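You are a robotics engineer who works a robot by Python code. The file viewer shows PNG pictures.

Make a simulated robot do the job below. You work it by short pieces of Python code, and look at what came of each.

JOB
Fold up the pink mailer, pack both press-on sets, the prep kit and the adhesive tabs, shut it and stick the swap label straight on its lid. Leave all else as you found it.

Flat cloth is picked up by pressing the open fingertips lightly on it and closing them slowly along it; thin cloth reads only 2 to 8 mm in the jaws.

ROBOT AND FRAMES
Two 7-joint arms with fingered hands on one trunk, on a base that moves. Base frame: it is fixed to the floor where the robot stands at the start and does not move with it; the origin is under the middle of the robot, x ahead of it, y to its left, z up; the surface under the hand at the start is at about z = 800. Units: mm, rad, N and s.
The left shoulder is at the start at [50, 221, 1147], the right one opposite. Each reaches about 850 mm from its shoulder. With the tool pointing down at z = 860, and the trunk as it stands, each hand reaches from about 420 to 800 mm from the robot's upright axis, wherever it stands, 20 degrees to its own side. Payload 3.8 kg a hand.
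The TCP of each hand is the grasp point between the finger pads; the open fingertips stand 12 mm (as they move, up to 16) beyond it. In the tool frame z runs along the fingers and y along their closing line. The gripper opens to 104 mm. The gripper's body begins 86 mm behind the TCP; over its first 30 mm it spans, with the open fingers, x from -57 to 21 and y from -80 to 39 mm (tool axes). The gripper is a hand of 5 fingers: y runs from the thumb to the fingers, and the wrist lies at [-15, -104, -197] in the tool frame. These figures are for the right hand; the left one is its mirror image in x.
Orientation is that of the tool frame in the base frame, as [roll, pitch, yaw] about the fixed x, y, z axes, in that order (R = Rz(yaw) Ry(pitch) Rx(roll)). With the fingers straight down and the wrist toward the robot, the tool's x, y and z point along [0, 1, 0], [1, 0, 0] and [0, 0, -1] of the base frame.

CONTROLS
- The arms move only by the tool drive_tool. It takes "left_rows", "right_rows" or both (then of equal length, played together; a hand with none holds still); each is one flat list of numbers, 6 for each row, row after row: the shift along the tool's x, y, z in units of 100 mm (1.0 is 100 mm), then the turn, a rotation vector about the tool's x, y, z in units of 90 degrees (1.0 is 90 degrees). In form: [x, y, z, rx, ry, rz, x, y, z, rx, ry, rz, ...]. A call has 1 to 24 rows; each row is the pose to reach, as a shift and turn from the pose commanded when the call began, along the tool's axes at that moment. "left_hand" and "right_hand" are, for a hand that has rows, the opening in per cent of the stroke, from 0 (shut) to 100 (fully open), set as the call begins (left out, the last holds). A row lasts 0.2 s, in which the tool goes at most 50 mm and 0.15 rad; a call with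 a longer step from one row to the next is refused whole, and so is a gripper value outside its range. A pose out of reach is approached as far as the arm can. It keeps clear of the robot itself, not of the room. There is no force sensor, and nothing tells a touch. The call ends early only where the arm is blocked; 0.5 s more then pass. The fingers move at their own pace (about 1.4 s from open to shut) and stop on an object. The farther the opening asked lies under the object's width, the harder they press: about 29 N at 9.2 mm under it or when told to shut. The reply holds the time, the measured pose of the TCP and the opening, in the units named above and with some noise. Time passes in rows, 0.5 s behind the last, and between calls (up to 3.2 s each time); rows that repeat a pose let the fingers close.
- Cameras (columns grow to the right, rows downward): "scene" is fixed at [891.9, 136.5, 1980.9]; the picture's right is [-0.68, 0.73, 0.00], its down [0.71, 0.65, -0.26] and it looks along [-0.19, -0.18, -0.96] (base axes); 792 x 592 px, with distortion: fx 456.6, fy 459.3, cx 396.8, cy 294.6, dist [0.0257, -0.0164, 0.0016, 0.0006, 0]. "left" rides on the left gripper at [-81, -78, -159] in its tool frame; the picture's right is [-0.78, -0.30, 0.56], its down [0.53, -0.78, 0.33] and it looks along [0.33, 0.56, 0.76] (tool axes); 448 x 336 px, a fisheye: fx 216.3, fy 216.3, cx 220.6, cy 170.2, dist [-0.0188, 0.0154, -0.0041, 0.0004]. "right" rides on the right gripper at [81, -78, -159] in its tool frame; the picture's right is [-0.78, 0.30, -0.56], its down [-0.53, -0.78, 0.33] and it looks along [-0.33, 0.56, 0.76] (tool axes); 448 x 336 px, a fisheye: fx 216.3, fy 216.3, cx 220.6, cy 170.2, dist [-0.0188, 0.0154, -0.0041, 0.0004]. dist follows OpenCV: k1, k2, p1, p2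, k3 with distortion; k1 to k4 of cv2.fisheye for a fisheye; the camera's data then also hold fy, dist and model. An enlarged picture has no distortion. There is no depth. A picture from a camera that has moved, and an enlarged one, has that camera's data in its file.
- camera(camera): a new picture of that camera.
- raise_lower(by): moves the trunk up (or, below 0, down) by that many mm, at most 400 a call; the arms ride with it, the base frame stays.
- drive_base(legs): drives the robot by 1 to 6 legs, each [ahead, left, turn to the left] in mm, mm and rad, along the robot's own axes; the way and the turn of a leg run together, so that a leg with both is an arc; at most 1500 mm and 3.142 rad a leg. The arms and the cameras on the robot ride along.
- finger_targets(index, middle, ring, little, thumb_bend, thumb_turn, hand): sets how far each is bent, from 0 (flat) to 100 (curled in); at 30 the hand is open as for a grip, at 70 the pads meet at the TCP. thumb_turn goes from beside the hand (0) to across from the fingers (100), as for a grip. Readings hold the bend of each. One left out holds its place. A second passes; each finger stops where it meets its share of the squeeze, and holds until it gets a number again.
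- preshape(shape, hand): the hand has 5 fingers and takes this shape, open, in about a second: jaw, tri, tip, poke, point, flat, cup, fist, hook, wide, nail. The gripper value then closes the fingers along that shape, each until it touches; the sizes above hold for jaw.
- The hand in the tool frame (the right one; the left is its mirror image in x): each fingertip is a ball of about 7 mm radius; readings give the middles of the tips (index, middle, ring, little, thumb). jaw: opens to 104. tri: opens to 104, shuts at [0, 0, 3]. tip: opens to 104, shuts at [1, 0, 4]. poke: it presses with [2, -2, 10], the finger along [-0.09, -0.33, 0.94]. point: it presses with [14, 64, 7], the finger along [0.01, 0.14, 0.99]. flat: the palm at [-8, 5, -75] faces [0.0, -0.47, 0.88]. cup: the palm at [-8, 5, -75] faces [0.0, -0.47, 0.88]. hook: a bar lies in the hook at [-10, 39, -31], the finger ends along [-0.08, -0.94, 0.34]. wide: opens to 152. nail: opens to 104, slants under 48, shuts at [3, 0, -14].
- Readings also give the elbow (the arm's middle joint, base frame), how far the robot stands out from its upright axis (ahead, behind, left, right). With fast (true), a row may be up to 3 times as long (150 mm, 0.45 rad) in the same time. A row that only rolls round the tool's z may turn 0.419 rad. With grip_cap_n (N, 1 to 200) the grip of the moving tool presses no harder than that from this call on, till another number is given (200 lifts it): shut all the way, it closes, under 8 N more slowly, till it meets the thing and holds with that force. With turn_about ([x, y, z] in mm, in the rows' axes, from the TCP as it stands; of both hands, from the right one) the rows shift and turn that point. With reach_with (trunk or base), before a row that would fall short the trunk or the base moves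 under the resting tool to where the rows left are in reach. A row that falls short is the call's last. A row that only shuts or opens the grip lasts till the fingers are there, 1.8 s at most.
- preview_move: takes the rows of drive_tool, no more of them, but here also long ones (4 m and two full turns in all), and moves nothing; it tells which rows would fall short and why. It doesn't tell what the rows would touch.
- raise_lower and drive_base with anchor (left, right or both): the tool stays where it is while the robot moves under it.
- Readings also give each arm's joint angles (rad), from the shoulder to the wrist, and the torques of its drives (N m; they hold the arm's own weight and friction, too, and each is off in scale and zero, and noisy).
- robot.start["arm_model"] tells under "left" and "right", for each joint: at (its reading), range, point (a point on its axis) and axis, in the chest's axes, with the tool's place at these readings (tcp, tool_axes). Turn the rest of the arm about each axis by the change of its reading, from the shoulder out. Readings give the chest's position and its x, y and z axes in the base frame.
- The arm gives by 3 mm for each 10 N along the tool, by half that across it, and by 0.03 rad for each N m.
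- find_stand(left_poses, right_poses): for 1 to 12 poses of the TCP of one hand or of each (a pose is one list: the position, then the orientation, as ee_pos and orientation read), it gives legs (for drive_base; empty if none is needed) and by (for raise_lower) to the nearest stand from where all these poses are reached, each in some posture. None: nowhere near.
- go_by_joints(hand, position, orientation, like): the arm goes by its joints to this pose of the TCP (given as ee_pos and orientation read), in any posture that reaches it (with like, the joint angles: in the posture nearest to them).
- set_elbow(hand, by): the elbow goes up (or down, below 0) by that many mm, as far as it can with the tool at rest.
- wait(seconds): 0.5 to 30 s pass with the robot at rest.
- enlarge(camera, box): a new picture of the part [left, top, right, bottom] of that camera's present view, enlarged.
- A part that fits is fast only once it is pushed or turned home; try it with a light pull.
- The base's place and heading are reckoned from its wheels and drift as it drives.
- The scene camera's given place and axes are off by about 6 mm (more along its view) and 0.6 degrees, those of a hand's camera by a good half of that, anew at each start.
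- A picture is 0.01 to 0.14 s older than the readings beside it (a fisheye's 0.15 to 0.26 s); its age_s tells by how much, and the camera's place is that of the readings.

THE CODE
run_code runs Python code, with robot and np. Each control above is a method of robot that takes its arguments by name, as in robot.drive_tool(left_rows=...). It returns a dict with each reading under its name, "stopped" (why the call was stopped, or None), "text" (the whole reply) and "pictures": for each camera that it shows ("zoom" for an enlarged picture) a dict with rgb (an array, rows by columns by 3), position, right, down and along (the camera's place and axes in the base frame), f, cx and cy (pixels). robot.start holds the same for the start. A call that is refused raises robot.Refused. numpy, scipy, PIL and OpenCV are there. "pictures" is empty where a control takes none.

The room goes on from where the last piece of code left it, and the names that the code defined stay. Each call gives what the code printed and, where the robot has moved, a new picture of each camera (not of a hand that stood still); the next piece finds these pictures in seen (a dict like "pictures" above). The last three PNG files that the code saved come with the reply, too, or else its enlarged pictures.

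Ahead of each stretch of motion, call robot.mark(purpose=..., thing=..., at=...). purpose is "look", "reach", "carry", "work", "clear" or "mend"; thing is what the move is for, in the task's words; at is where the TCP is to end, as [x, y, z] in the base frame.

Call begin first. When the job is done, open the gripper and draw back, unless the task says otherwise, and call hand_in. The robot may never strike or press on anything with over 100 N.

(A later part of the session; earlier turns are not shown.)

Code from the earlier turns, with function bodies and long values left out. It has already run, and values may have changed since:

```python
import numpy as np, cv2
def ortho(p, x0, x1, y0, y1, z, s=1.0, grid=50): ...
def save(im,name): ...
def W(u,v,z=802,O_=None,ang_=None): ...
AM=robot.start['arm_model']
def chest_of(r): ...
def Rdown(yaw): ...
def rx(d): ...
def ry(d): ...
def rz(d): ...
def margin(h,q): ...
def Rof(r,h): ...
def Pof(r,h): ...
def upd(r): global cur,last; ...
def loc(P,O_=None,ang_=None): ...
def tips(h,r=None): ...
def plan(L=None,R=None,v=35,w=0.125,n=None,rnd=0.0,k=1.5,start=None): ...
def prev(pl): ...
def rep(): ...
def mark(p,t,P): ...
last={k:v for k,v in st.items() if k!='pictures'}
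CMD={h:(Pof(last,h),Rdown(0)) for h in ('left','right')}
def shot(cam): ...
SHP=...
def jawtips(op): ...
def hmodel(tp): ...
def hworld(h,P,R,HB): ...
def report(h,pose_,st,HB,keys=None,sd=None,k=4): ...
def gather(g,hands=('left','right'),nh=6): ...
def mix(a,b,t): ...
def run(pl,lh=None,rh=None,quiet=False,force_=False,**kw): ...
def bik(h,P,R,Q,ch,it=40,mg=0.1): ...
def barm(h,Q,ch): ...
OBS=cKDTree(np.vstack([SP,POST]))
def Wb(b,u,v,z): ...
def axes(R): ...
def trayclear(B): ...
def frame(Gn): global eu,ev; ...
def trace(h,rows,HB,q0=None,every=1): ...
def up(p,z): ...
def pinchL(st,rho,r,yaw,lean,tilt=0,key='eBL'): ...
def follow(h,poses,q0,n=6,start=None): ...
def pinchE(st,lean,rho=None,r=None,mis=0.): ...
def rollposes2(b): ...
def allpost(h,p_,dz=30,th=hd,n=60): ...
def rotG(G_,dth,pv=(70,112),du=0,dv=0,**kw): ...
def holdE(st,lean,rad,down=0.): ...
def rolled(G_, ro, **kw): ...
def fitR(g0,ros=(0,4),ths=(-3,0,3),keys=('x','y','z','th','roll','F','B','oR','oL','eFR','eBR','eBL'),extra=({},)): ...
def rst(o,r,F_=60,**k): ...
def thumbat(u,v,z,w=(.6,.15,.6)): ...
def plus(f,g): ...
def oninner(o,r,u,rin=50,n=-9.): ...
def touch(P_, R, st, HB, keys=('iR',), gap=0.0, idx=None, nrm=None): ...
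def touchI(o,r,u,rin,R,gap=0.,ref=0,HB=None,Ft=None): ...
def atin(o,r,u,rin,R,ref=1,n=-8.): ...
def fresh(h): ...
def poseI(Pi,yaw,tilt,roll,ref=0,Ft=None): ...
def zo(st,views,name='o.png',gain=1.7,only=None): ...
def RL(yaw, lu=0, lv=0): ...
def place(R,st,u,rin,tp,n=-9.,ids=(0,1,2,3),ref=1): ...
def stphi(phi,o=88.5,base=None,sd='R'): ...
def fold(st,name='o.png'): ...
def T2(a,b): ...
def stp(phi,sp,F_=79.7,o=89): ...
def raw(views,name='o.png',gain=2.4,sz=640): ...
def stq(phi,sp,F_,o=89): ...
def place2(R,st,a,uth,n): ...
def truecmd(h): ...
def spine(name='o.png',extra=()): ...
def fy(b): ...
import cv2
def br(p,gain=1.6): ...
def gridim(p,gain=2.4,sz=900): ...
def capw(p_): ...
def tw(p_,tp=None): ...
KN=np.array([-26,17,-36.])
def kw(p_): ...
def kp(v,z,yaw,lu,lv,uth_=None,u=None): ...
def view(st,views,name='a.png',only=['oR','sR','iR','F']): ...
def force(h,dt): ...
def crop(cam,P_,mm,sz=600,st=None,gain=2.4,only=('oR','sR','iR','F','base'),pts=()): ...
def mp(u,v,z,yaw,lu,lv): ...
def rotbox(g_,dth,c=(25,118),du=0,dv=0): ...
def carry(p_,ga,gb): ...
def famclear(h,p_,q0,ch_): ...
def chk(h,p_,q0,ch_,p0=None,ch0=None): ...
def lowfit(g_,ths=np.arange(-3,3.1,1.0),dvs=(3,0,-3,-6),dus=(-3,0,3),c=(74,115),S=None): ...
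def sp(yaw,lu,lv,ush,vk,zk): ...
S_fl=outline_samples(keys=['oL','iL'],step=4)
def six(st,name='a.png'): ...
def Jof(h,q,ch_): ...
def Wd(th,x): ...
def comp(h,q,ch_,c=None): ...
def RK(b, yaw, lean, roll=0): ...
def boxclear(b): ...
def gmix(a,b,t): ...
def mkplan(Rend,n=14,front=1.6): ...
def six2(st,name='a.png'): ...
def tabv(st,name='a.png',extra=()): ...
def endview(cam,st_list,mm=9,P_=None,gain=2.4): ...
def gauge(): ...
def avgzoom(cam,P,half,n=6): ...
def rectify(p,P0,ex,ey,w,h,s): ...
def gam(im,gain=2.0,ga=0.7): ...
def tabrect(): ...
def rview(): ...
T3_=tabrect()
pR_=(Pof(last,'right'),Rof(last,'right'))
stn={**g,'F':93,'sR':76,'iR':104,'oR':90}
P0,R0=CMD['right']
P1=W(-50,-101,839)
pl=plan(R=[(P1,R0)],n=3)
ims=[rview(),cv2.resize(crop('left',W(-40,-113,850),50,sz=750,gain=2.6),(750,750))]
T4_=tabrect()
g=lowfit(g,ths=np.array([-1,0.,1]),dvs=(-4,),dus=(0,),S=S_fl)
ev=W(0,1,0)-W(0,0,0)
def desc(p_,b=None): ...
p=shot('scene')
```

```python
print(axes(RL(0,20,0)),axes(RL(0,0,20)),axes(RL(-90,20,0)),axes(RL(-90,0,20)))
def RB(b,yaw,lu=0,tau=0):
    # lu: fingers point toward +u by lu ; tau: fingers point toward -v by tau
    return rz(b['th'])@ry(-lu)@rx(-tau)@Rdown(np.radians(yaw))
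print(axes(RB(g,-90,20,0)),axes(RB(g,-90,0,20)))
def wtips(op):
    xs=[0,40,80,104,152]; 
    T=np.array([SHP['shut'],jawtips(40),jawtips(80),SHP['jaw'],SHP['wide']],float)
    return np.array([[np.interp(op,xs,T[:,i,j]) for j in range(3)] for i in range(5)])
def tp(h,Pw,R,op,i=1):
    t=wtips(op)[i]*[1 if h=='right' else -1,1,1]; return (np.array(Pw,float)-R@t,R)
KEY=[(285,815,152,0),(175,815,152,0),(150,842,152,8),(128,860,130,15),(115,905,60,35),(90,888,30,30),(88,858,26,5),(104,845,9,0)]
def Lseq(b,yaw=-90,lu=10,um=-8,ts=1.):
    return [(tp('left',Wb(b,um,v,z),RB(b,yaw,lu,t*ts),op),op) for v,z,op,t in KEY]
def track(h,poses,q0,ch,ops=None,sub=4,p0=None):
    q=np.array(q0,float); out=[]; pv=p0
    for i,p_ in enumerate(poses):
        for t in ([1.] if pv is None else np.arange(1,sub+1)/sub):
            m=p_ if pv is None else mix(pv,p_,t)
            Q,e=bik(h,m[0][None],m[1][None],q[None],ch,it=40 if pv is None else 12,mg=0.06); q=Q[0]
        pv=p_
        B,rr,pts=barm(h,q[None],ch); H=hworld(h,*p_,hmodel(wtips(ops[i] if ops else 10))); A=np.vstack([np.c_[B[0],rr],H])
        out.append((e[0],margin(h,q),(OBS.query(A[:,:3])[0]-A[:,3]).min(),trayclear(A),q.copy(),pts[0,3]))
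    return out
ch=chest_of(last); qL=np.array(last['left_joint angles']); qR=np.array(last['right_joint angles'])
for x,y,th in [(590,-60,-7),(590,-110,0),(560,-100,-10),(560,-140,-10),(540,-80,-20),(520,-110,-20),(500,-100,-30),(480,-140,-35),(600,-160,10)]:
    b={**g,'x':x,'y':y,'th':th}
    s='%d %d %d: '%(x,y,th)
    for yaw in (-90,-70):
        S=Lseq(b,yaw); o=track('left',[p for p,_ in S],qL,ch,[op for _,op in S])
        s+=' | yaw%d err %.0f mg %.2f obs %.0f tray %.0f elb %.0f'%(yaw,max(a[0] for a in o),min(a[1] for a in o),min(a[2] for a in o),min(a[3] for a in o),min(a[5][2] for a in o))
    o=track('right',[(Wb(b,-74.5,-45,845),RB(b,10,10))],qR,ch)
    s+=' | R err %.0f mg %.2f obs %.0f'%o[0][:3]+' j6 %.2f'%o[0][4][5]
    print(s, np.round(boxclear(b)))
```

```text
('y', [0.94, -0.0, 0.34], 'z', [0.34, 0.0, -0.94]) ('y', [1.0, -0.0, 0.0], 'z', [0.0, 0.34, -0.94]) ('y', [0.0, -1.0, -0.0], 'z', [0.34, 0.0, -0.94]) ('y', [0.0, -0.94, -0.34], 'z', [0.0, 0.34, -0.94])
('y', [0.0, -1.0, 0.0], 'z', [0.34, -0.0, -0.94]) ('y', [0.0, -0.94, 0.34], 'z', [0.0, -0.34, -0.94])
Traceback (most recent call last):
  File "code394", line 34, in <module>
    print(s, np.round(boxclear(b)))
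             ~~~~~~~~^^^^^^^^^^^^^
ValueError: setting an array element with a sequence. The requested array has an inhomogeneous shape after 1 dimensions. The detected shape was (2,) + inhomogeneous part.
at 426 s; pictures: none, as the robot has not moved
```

```python
print(boxclear(g))
for x,y,th in [(590,-60,-7),(590,-110,0),(560,-100,-10),(560,-140,-10),(540,-80,-20),(520,-110,-20),(500,-100,-30),(480,-140,-35),(600,-160,10)]:
    b={**g,'x':x,'y':y,'th':th}
    s='%d %d %d: '%(x,y,th)
    for yaw in (-90,-70):
        S=Lseq(b,yaw); o=track('left',[p for p,_ in S],qL,ch,[op for _,op in S])
        s+=' | yaw%d err %.0f mg %.2f obs %.0f tray %.0f elb %.0f'%(yaw,max(a[0] for a in o),min(a[1] for a in o),min(a[2] for a in o),min(a[3] for a in o),min(a[5][2] for a in o))
    o=track('right',[(Wb(b,-74.5,-45,845),RB(b,10,10))],qR,ch)
    s+=' | R err %.0f mg %.2f obs %.0f'%o[0][:3]+' j6 %.2f'%o[0][4][5]
    print(s, boxclear(b))
```

```text
(np.float64(113.2679247996629), array([[-169.,   79.],
       [-243.,  208.],
       [ -38.,  326.],
       [  36.,  196.]]))
590 -60 -7:  | yaw-90 err 0 mg 0.46 obs 12 tray 100 elb 1093 | yaw-70 err 0 mg 0.32 obs 31 tray 65 elb 1096 | R err 0 mg 0.07 obs 55 j6 0.92 (np.float64(110.32988505445586), array([[ -83.,  117.],
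       [-157.,  246.],
       [  49.,  364.],
       [ 123.,  235.]]))
590 -110 0:  | yaw-90 err 0 mg 0.45 obs 65 tray 76 elb 1085 | yaw-70 err 0 mg 0.41 obs 108 tray 58 elb 1084 | R err 0 mg 0.19 obs 24 j6 0.69 (np.float64(110.77904704573847), array([[ -27.,  140.],
       [-116.,  259.],
       [  73.,  401.],
       [ 163.,  282.]]))
560 -100 -10:  | yaw-90 err 0 mg 0.47 obs 48 tray 86 elb 1088 | yaw-70 err 0 mg 0.37 obs 67 tray 66 elb 1091 | R err 0 mg 0.09 obs 59 j6 0.91 (np.float64(112.62532789768645), array([[ -39.,  120.],
       [-106.,  253.],
       [ 105.,  360.],
       [ 172.,  227.]]))
560 -140 -10:  | yaw-90 err 0 mg 0.52 obs 83 tray 89 elb 1081 | yaw-70 err 0 mg 0.45 obs 100 tray 70 elb 1080 | R err 0 mg 0.08 obs 45 j6 0.84 (np.float64(138.9927234561518), array([[ -7., 144.],
       [-74., 277.],
       [137., 384.],
       [204., 251.]]))
540 -80 -20:  | yaw-90 err 20 mg 0.32 obs 46 tray 115 elb 1105 | yaw-70 err 0 mg 0.40 obs 37 tray 71 elb 1091 | R err 0 mg 0.09 obs 74 j6 1.18 (np.float64(128.6140418332767), array([[ -63.,  107.],
       [-106.,  249.],
       [ 121.,  318.],
       [ 164.,  175.]]))
520 -110 -20:  | yaw-90 err 0 mg 0.36 obs 61 tray 98 elb 1086 | yaw-70 err 0 mg 0.41 obs 67 tray 66 elb 1088 | R err 0 mg 0.14 obs 89 j6 1.11 (np.float64(125.63004915403118), array([[-27., 109.],
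       [-70., 251.],
       [157., 320.],
       [200., 177.]]))
500 -100 -30:  | yaw-90 err 37 mg 0.32 obs 79 tray 128 elb 1118 | yaw-70 err 2 mg 0.32 obs 55 tray 79 elb 1088 | R err 0 mg 0.21 obs 91 j6 1.34 (np.float64(148.12784984241273), array([[-40., 104.],
       [-58., 252.],
       [178., 280.],
       [196., 133.]]))
480 -140 -35:  | yaw-90 err 42 mg 0.30 obs 122 tray 139 elb 1120 | yaw-70 err 6 mg 0.32 obs 105 tray 90 elb 1085 | R err 0 mg 0.21 obs 94 j6 1.40 (np.float64(174.19914103960173), array([[ -3., 122.],
       [ -8., 271.],
       [229., 279.],
       [234., 130.]]))
600 -160 10:  | yaw-90 err 0 mg 0.60 obs 153 tray 37 elb 1069 | yaw-70 err 0 mg 0.62 obs 202 tray -4 elb 1100 | R err 0 mg 0.54 obs -24 j6 0.31 (np.float64(120.156228574946), array([[ 30., 171.],
       [-78., 273.],
       [ 84., 446.],
       [192., 344.]]))
at 426 s; pictures: none, as the robot has not moved
```

```python
print(last['right_shape'],last['left_shape'],desc(CMD['right']))
A1=(CMD['right'][0]+[0,0,48]+ev*4,CMD['right'][1])
A2=(W(-74,-45,896),RB(g,2,8)); A3=(W(-74.5,-45,848),RB(g,0,8))
A12=mix(A1,A2,0.15); A12=(A1[0],A12[1])
pl1=plan(R=[A12],v=30,n=3); 
pl2=plan(R=[A2,A3],start={'right':A12},v=30,w=0.13,rnd=0.6)
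HJ=hmodel(jawtips(55))
print(len(pl2['right'])); trace('right',pl1['right']+pl2['right'],HJ,every=2)
prev({'right':pl1['right']+pl2['right']})
for p_ in pl2['right']: print(desc(p_)[0],report('right',p_,g,HJ,k=2))
```

```text
fingers wide ([-52.0, -97.0, 839.0], 'y', [0.68, 0.71, 0.16], 'z', [0.15, 0.07, -0.99])
9
['52(11)', '70(11)', '70(9)', '78(9)', '97(9)', '102(9)'] [ 1.34 -0.15 -1.92  1.16 -2.59  1.01 -1.58] [ 218. -246. 1155.]
PREVIEW every row is in reach
right fingertips at the last pose, as now bent (base frame): [[545.0, 1.0, 846.0], [534.0, -14.0, 847.0], [513.0, -26.0, 912.0], [515.0, -40.0, 912.0], [525.0, 40.0, 847.0]]
[-54.0, -90.0, 888.0] ['4:F -2', '34:oR 9']
[-57.0, -82.0, 889.0] ['4:F 4', '34:F 14']
[-61.0, -74.0, 891.0] ['4:F 10', '34:F 20']
[-65.0, -65.0, 892.0] ['4:F 15', '34:F 25']
[-69.0, -57.0, 894.0] ['4:F 20', '34:F 30']
[-72.0, -49.0, 894.0] ['4:F 25', '0:F 32']
[-74.0, -45.0, 881.0] ['4:F 25', '3:sR 26']
[-74.0, -45.0, 857.0] ['3:iR 16', '28:sR 17']
[-74.0, -45.0, 848.0] ['28:iR 15', '3:iR 16']
at 426 s; pictures: scene
```

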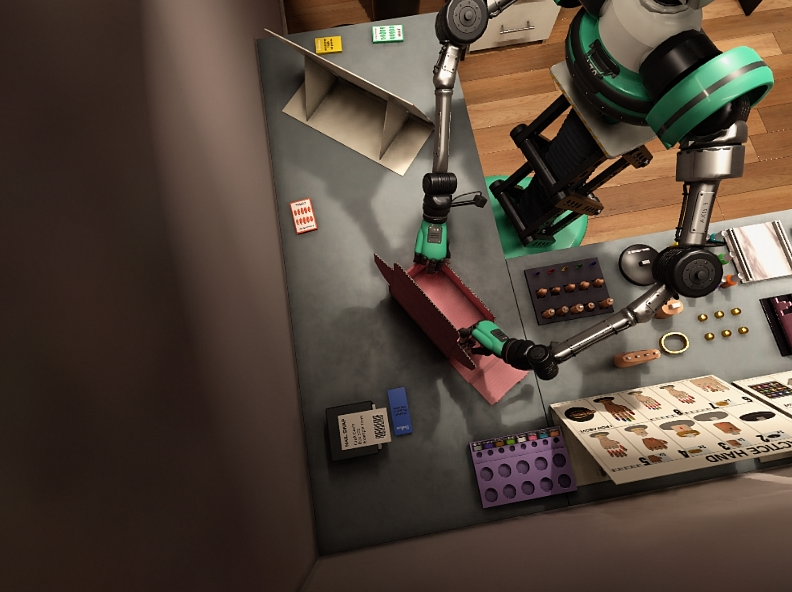

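```python
for bb in [(560,-115,-8),(560,-115,-2),(570,-105,-4)]:
  b={**g,'x':bb[0],'y':bb[1],'th':bb[2]}
  for yaw,lu,tau in [(0,8,0),(0,0,0),(12,0,0),(12,8,0),(0,0,-12),(0,0,12),(12,0,-12),(0,-8,0)]:
    o=track('right',[A12,(W(-74.5,-45,848),RB(g,yaw,lu,tau)),(Wb(b,-74.5,-45,848),RB(b,yaw,lu,tau))],qR,ch,p0=CMD['right'],sub=8)
    print(bb,yaw,lu,tau,[('%.0f %.2f %.0f'%a[:3]) for a in o[1:]],o[-1][4].round(2),o[-1][5].round())
```

```text
(560, -115, -8) 0 8 0 ['0 0.24 100', '0 0.14 55'] [ 1.39  0.35 -1.93  1.64 -2.73  1.   -1.54] [ 168. -384. 1168.]
(560, -115, -8) 0 0 0 ['0 0.21 108', '0 0.41 49'] [ 1.48  0.3  -1.98  1.56 -2.45  0.94 -1.65] [ 182. -373. 1191.]
(560, -115, -8) 12 0 0 ['0 0.25 95', '0 0.47 40'] [ 1.52  0.33 -2.03  1.57 -2.39  0.76 -1.84] [ 178. -382. 1202.]
(560, -115, -8) 12 8 0 ['0 0.28 86', '0 0.16 47'] [ 1.42  0.4  -1.97  1.65 -2.7   0.82 -1.71] [ 163. -394. 1178.]
(560, -115, -8) 0 0 -12 ['0 0.35 73', '0 0.39 31'] [ 1.4   0.43 -1.9   1.59 -2.47  0.75 -1.65] [ 156. -401. 1174.]
(560, -115, -8) 0 0 12 ['0 0.06 130', '0 0.39 62'] [ 1.44  0.19 -1.95  1.5  -2.47  1.15 -1.75] [ 196. -345. 1181.]
(560, -115, -8) 12 0 -12 ['0 0.39 63', '0 0.46 16'] [ 1.43  0.46 -1.94  1.58 -2.41  0.57 -1.86] [ 152. -408. 1181.]
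(560, -115, -8) 0 -8 0 ['0 0.13 118', '0 0.54 48'] [ 1.54  0.24 -2.02  1.46 -2.16  0.9  -1.81] [ 194. -359. 1208.]
(560, -115, -2) 0 8 0 ['0 0.24 100', '0 0.15 46'] [ 1.41  0.4  -1.95  1.64 -2.71  0.87 -1.63] [ 162. -394. 1174.]
(560, -115, -2) 0 0 0 ['0 0.21 108', '0 0.44 39'] [ 1.49  0.33 -1.99  1.55 -2.42  0.84 -1.78] [ 177. -381. 1195.]
(560, -115, -2) 12 0 0 ['0 0.25 95', '0 0.52 29'] [ 1.53  0.36 -2.04  1.54 -2.33  0.65 -2.  ] [ 174. -388. 1205.]
(560, -115, -2) 12 8 0 ['0 0.28 86', '0 0.20 35'] [ 1.44  0.43 -1.99  1.63 -2.67  0.69 -1.82] [ 159. -402. 1184.]
(560, -115, -2) 0 0 -12 ['0 0.35 73', '0 0.49 16'] [ 1.42  0.44 -1.92  1.56 -2.37  0.64 -1.81] [ 154. -405. 1180.]
(560, -115, -2) 0 0 12 ['0 0.06 130', '0 0.38 57'] [ 1.45  0.24 -1.96  1.52 -2.48  1.06 -1.84] [ 191. -356. 1185.]
(560, -115, -2) 12 0 -12 ['0 0.39 63', '0 0.57 2'] [ 1.47  0.45 -2.    1.52 -2.23  0.45 -2.07] [ 155. -408. 1192.]
(560, -115, -2) 0 -8 0 ['0 0.13 118', '0 0.55 39'] [ 1.54  0.27 -2.02  1.44 -2.12  0.83 -1.96] [ 190. -366. 1208.]
(570, -105, -4) 0 8 0 ['0 0.24 100', '0 0.16 48'] [ 1.39  0.34 -1.93  1.59 -2.7   0.91 -1.61] [ 171. -380. 1170.]
(570, -105, -4) 0 0 0 ['0 0.21 108', '0 0.45 44'] [ 1.48  0.28 -1.98  1.51 -2.41  0.87 -1.75] [ 185. -368. 1191.]
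(570, -105, -4) 12 0 0 ['0 0.25 95', '0 0.54 34'] [ 1.52  0.31 -2.03  1.5  -2.33  0.69 -1.96] [ 182. -375. 1201.]
(570, -105, -4) 12 8 0 ['0 0.28 86', '0 0.20 39'] [ 1.43  0.37 -1.97  1.59 -2.66  0.73 -1.79] [ 168. -389. 1180.]
(570, -105, -4) 0 0 -12 ['0 0.35 73', '0 0.47 25'] [ 1.41  0.4  -1.91  1.52 -2.39  0.68 -1.77] [ 163. -394. 1176.]
(570, -105, -4) 0 0 12 ['0 0.06 130', '0 0.40 59'] [ 1.44  0.18 -1.95  1.45 -2.46  1.09 -1.83] [ 198. -341. 1181.]
(570, -105, -4) 12 0 -12 ['0 0.39 63', '0 0.59 9'] [ 1.45  0.41 -1.97  1.5  -2.27  0.49 -2.01] [ 162. -398. 1186.]
(570, -105, -4) 0 -8 0 ['0 0.13 118', '0 0.56 47'] [ 1.53  0.21 -2.01  1.39 -2.11  0.85 -1.93] [ 197. -352. 1205.]
at 426 s; pictures: none, as the robot has not moved
```

```python
A1=(CMD['right'][0]+[0,0,57]+ev*4,CMD['right'][1])
A2=(W(-74,-47,897),RB(g,3,1)); A3=(W(-74.5,-47,848),RB(g,3,1))
A12=(A1[0],mix(A1,A2,0.12)[1])
mark('reach','front wall of the pink mailer',A3[0])
run(plan(R=[A12],v=30,n=3),quiet=True)
run(plan(R=[A2],v=30,w=0.14),rh=45,grip_cap_n=25)
print(last['right_shape'],last['right_bend'],last['right_fingertips'])
ims=[rview(),cv2.resize(crop('left',W(0,-113,850),70,sz=750,gain=2.2),(750,750))]
save(np.hstack(ims),'a.png')
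```

```text
L loc [ 15.5 124.4 829.3] dev [-0.3  0.4 11.3] drot [-0.5 -0.8  0.4] open 0.0 q [ 0.68  0.97 -0.83  1.08  2.08 -0.97 -2.28] elb [ 302.  367. 1109.]
R loc [-74.  -47.7 896.5] dev [-0.  -0.7 -0.5] drot [-0.1 -0.3  0.1] open 69.0 q [ 1.42 -0.11 -1.8   1.21 -2.36  1.05 -1.81] elb [ 226. -256. 1181.]
  sign clr 100 chest [-16.5, 5.2, 1246.2] t 429.4 stopped None
wide [44.0, 44.0, 44.0, 44.0, 43.0, 99.0] [[5.5, 41.4, 4.2], [-11.5, 40.8, 4.5], [-27.5, 41.9, 0.8], [-42.4, 41.1, -11.9], [0.2, -42.2, 2.9]]
at 429 s; pictures: scene, right, a.png
```

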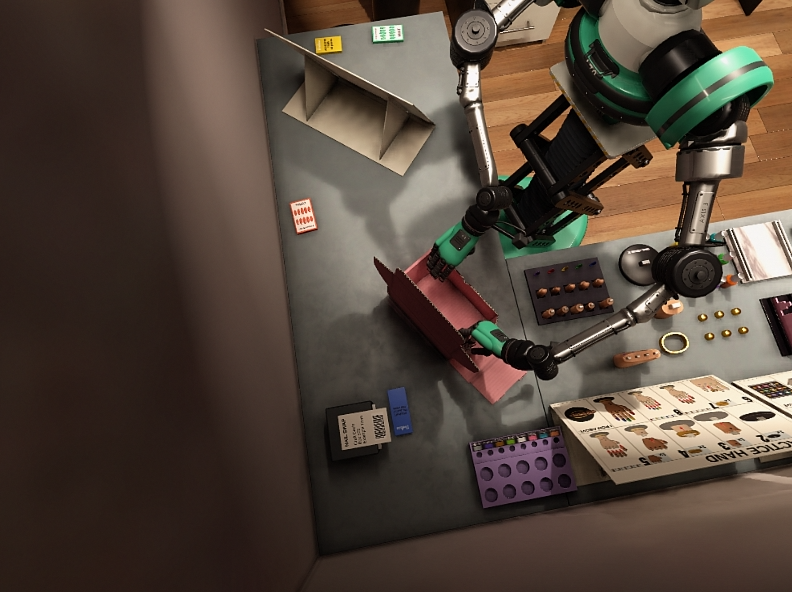

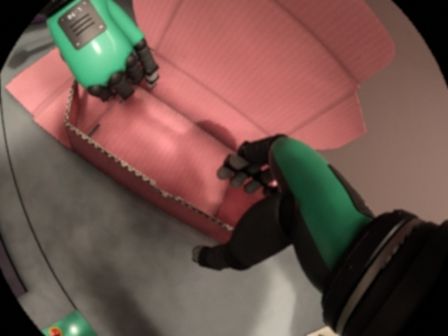

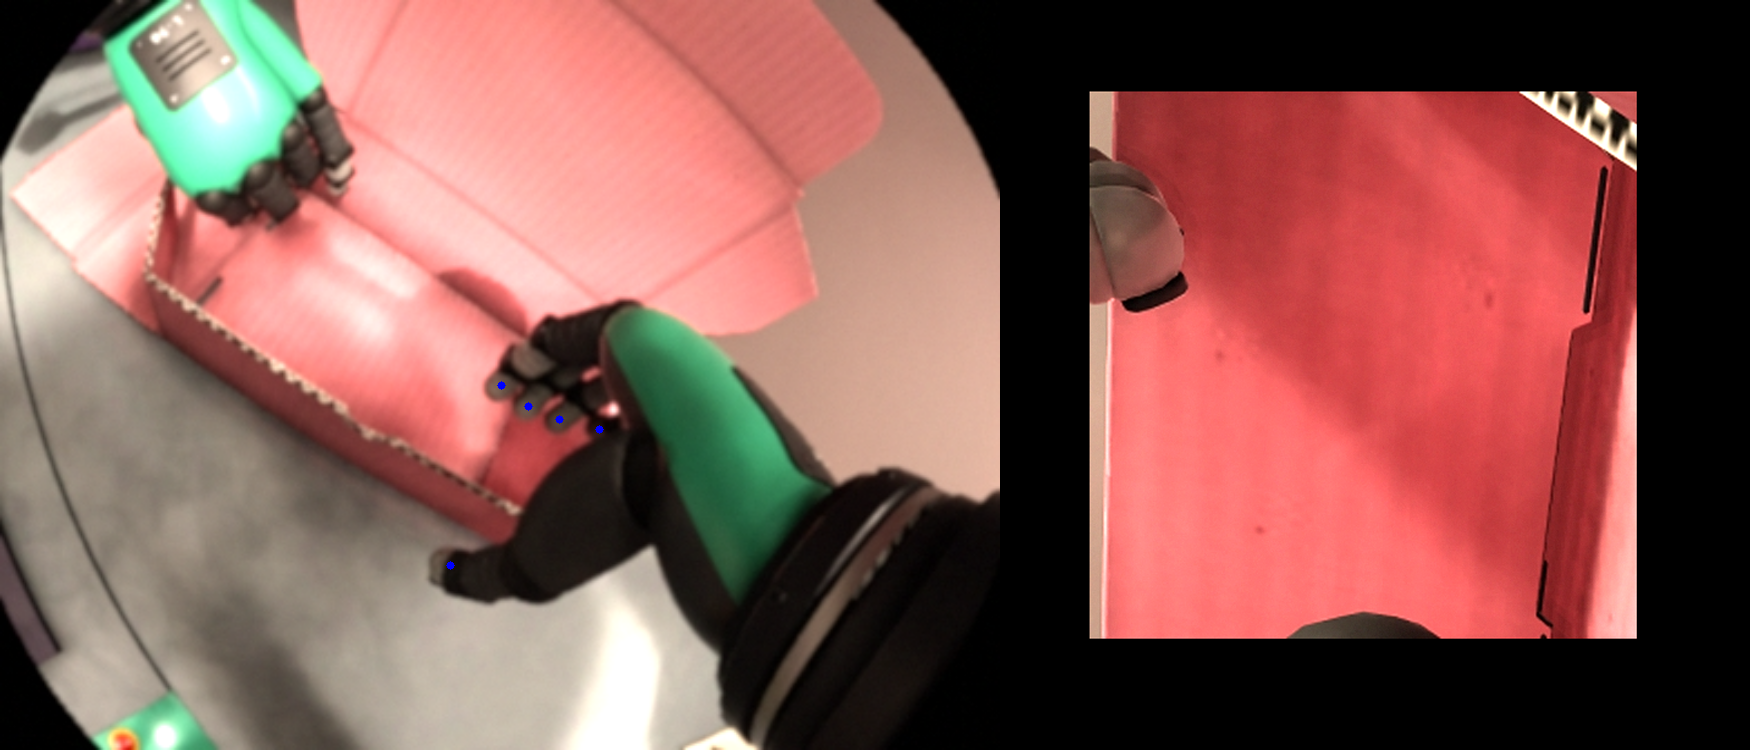

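```python
ps=gather(g); g=lowfit(g,ths=np.array([-1,0.,1]),dvs=(0,),dus=(0,),S=S_fl); frame(g)
eu=W(1,0,0)-W(0,0,0); ev=W(0,1,0)-W(0,0,0)
stn={**g,'F':90,'sR':76,'iR':104,'oR':90}
ims=[crop('left',W(-10,-113,840),85,sz=900,gain=2.0,st=stn),crop('scene',W(20,-113,850),70,sz=900,gain=2.8,st=stn)]
save(np.hstack(ims),'a.png')
ims=[crop('right',W(-20,-100,830),70,sz=900,gain=2.0,st=stn),crop('left',W(-40,-110,808),28,sz=900,gain=2.4)]
save(np.hstack(ims),'b.png')
```

```text
[(168.0, 1.0, 0.0, 0.0), (134.0, 0.0, 0.0, 0.0), (83.0, -1.0, 0.0, 0.0)]
{'x': 615.24, 'y': 29.75, 'th': -5.46, 'oL': -1.09} n 217 rms 0.32
at 429 s; pictures: a.png, b.png
```

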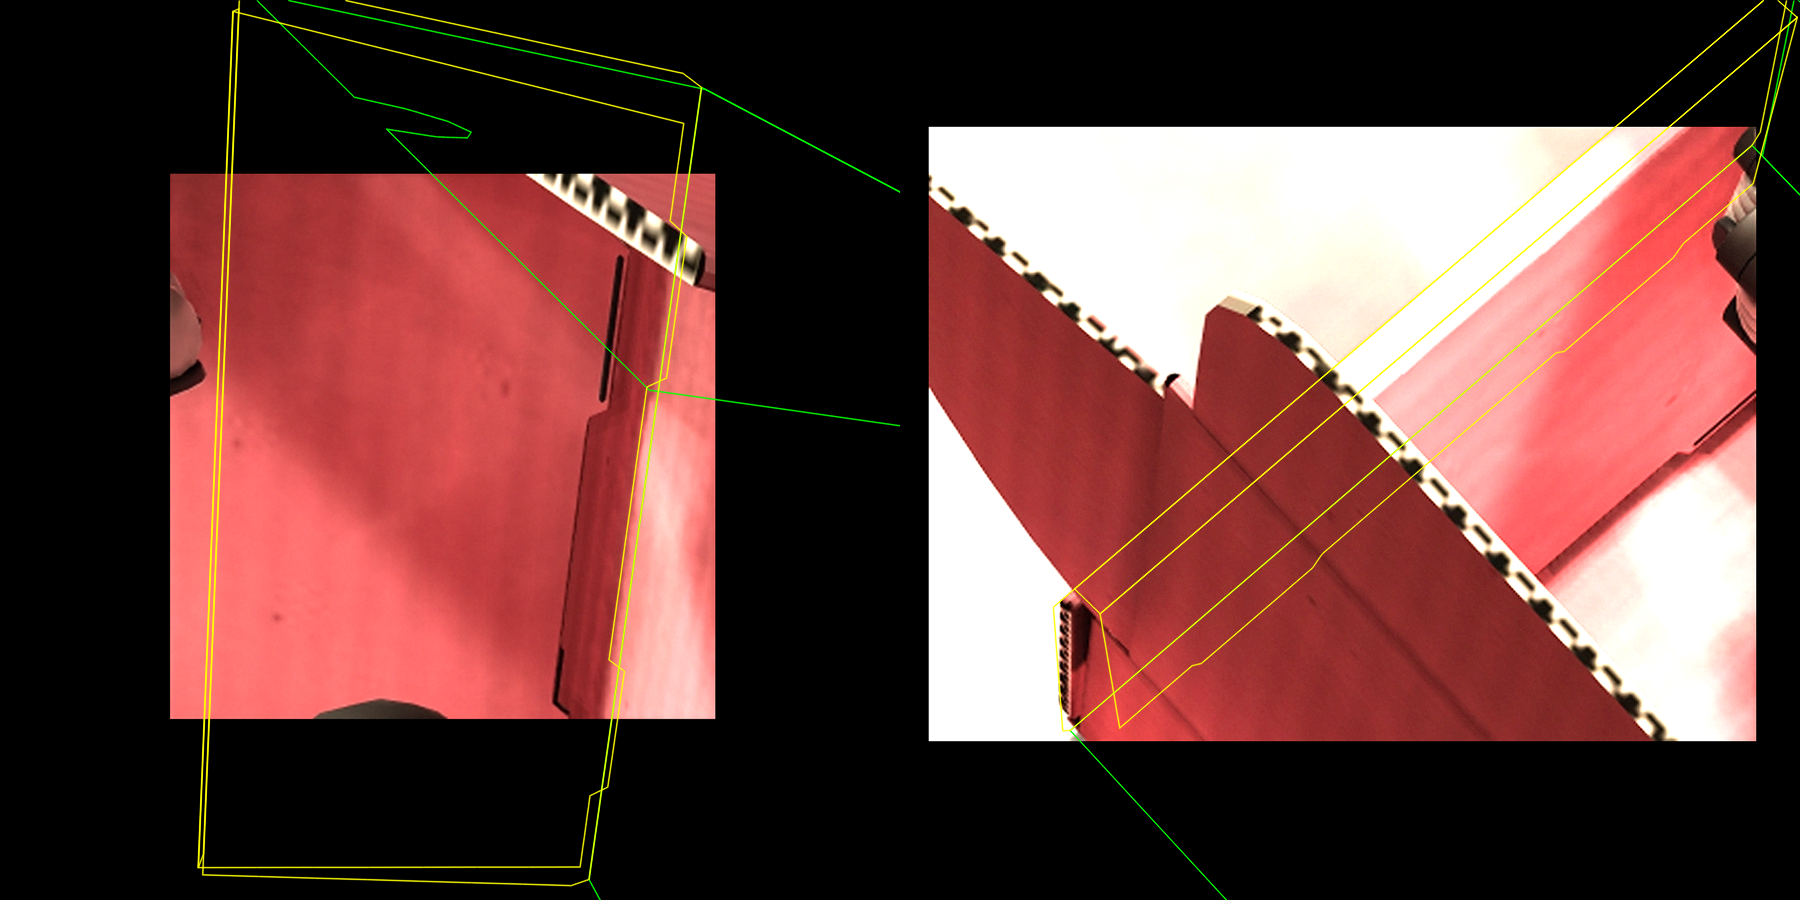

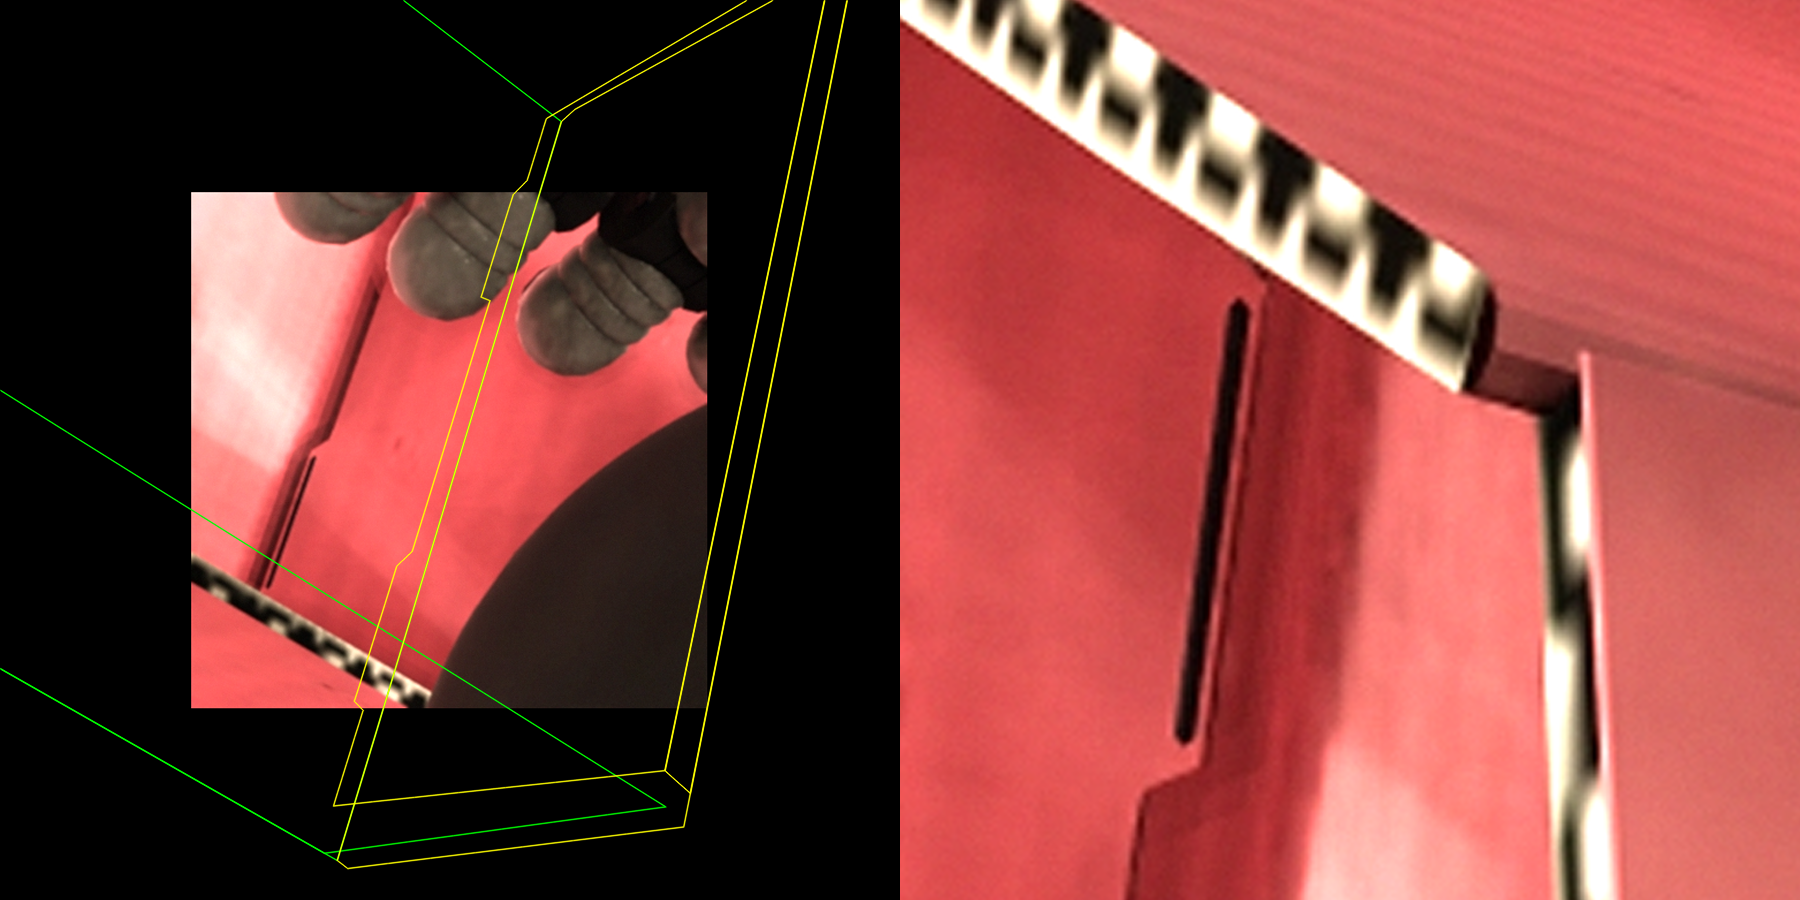

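```python
def sheet(stn,name='a.png'):
    ims=[crop('left',W(-62,-113,868),30,sz=600,gain=2.2,st=stn),crop('left',W(-25,-100,810),25,sz=600,gain=2.2,st=stn),crop('scene',W(0,-105,840),35,sz=600,gain=2.2,st=stn),
         crop('right',W(-25,-95,810),25,sz=600,gain=2.0,st=stn),crop('right',W(-80,0,875),25,sz=600,gain=2.0,st=stn),crop('scene',W(-80,20,875),35,sz=600,gain=2.2,st=stn)]
    save(np.vstack([np.hstack(ims[:3]),np.hstack(ims[3:])]),name)
sheet({**g,'F':84,'sR':55,'iR':108,'oR':90})
```

```text
at 429 s; pictures: a.png
```

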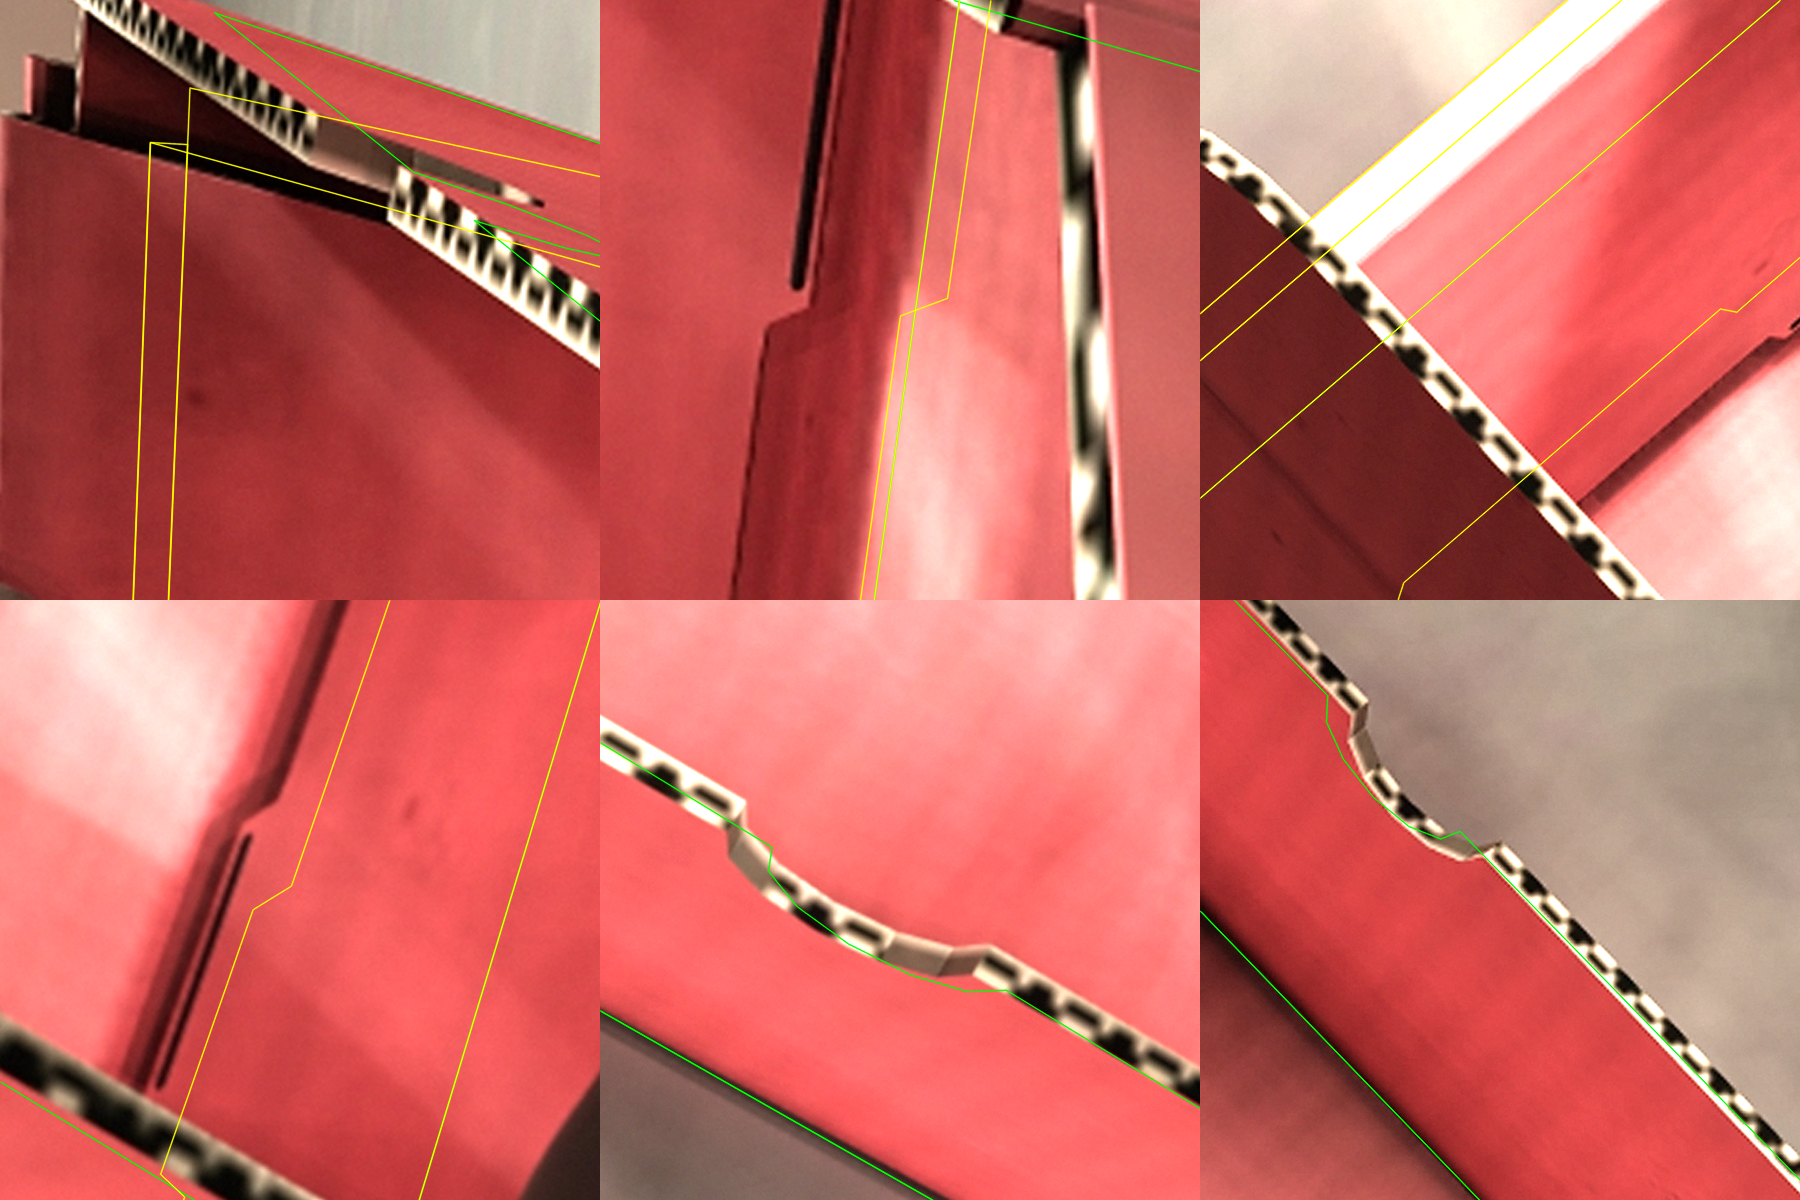

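```python
def rollst(st,ro,pv=119.):
    # roll the box about its left bottom edge; ro>0 lifts the right end
    s=dict(st); s['roll']=-ro; R=rz(st['th'])@rx(-ro); R0=rz(st['th'])
    c=np.array([st['x'],st['y'],803.])+R0@[0,pv,0]; o=c-R@[0,pv,0]; s['x'],s['y'],s['z']=o; s['oL']=st['oL']+ro; return s
st1=rollst({**g,'F':84,'sR':55,'iR':106,'oR':90},2.8)
sheet(st1)
ims=[crop('scene',W(76,-118,850),35,sz=600,gain=2.6,st=st1),crop('right',W(-74,116,840),45,sz=600,gain=2.0,st=st1,only=('F','base','oL','eFL','eBL')),crop('left',W(-74,100,810),45,sz=600,gain=2.0,st=st1,only=('F','base','oL','eFL','eBL'))]
save(np.hstack(ims),'b.png')
```

```text
at 429 s; pictures: a.png, b.png
```

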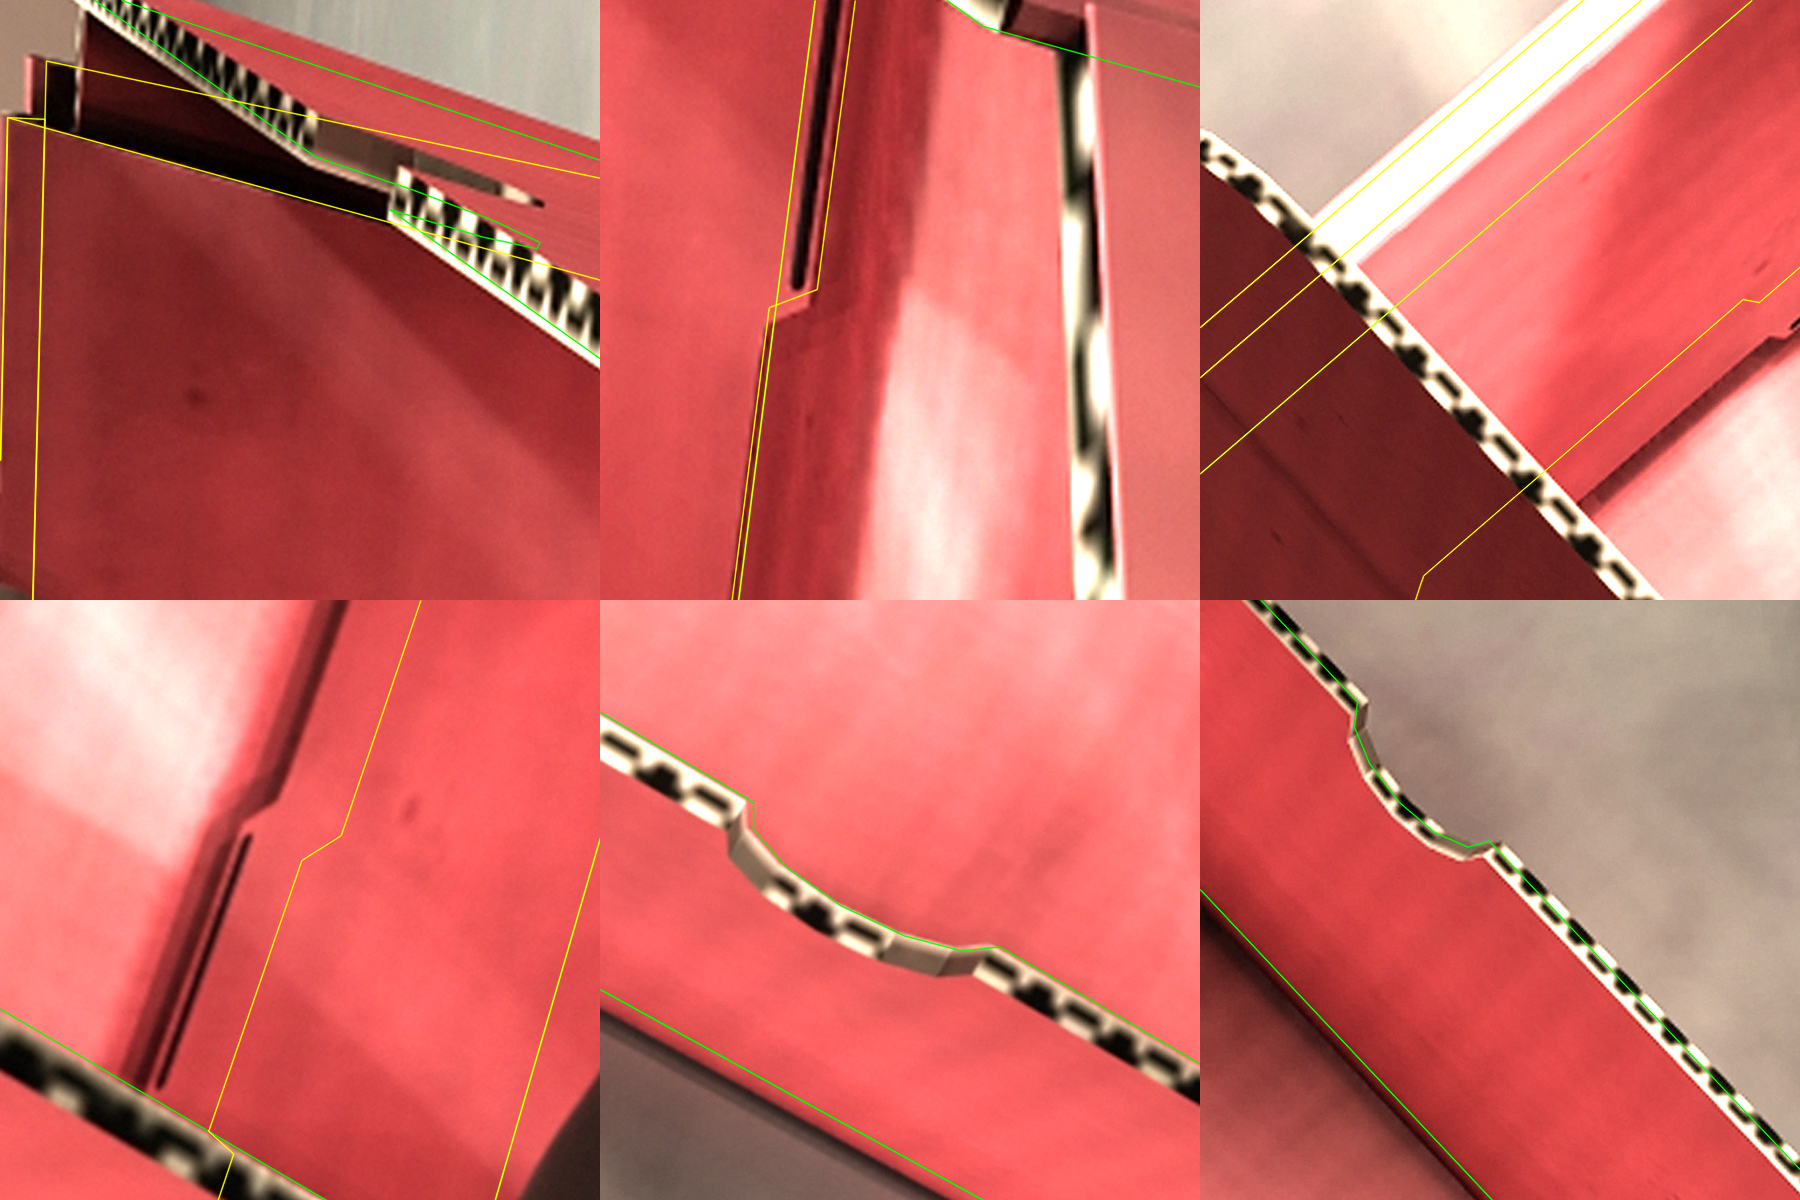

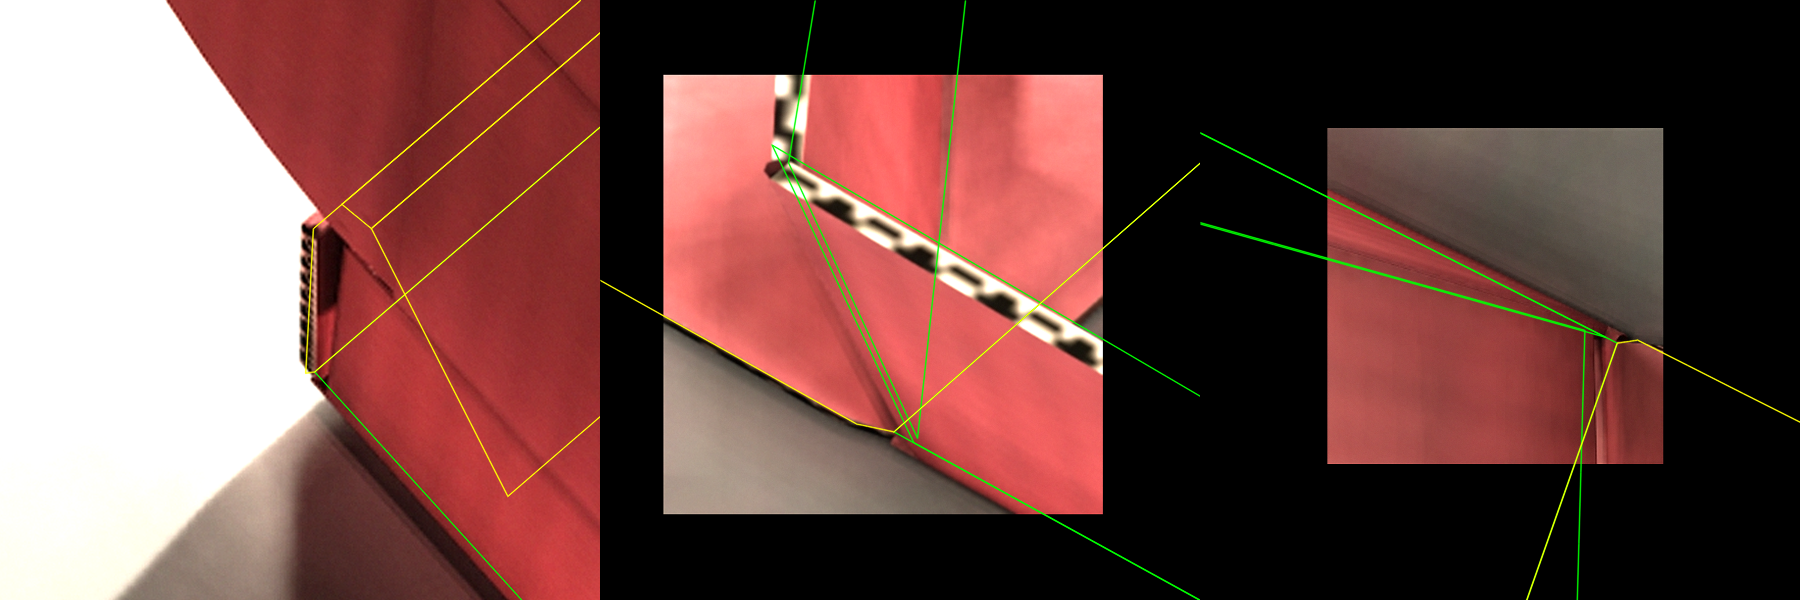

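```python
PL,RLf=CMD['left']; print(desc(CMD['left']),desc((Pof(last,'left'),Rof(last,'left'))))
Pm=Pof(last,'left'); P1=np.array([Pm[0],Pm[1],832.3])+eu*0.8-ev*1.0
mark('mend','back wall of the pink mailer',P1)
run(plan(L=[(P1,RLf)],n=3))
r=upd(robot.finger_targets(ring=100,little=100,index=52,middle=52,thumb_bend=48,hand='right'))
print(last['right_bend'],last['right_fingertips'])
ps=gather(g); g=lowfit(g,ths=np.array([-1,0.,1]),dvs=(0,),dus=(0,),S=S_fl); frame(g)
eu=W(1,0,0)-W(0,0,0); ev=W(0,1,0)-W(0,0,0)
st1={**g,'F':83,'sR':50,'iR':106,'oR':89}
sheet(st1)
```

```text
([15.0, 126.0, 818.0], 'y', [-0.34, -0.94, -0.0], 'z', [0.51, -0.18, -0.84]) ([15.0, 126.0, 829.0], 'y', [-0.33, -0.94, -0.0], 'z', [0.52, -0.18, -0.83])
L loc [ 16.4 126.1 832. ] dev [ 0.6  1.1 -0.3] drot [0.1 0.  0. ] open 0.0 q [ 0.69  0.98 -0.83  1.09  2.06 -0.98 -2.25] elb [ 302.  368. 1113.]
R loc [-76.6 -43.4 895.6] dev [ 2.7 -0.6 -1.4] drot [-0.1 -0.2  0.1] open 69.0 q [ 1.42 -0.1  -1.8   1.21 -2.36  1.05 -1.82] elb [ 226. -256. 1181.]
  sign clr 98 chest [-13.7, 5.1, 1246.2] t 430.2 stopped None
[52.0, 52.0, 86.0, 76.0, 55.0, 99.0] [[5.6, 31.0, 3.8], [-11.2, 30.6, 3.5], [-23.7, -20.2, -32.5], [-36.4, -7.9, -15.7], [1.1, -36.8, 3.4]]
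[(82.0, -1.0, 0.0, 0.0), (55.0, 0.0, 0.0, 0.0), (46.0, 1.0, 0.0, 0.0)]
{'x': 613.62, 'y': 29.82, 'th': -5.53, 'oL': 6.57} n 114 rms 0.19
at 432 s; pictures: scene, right, a.png
```

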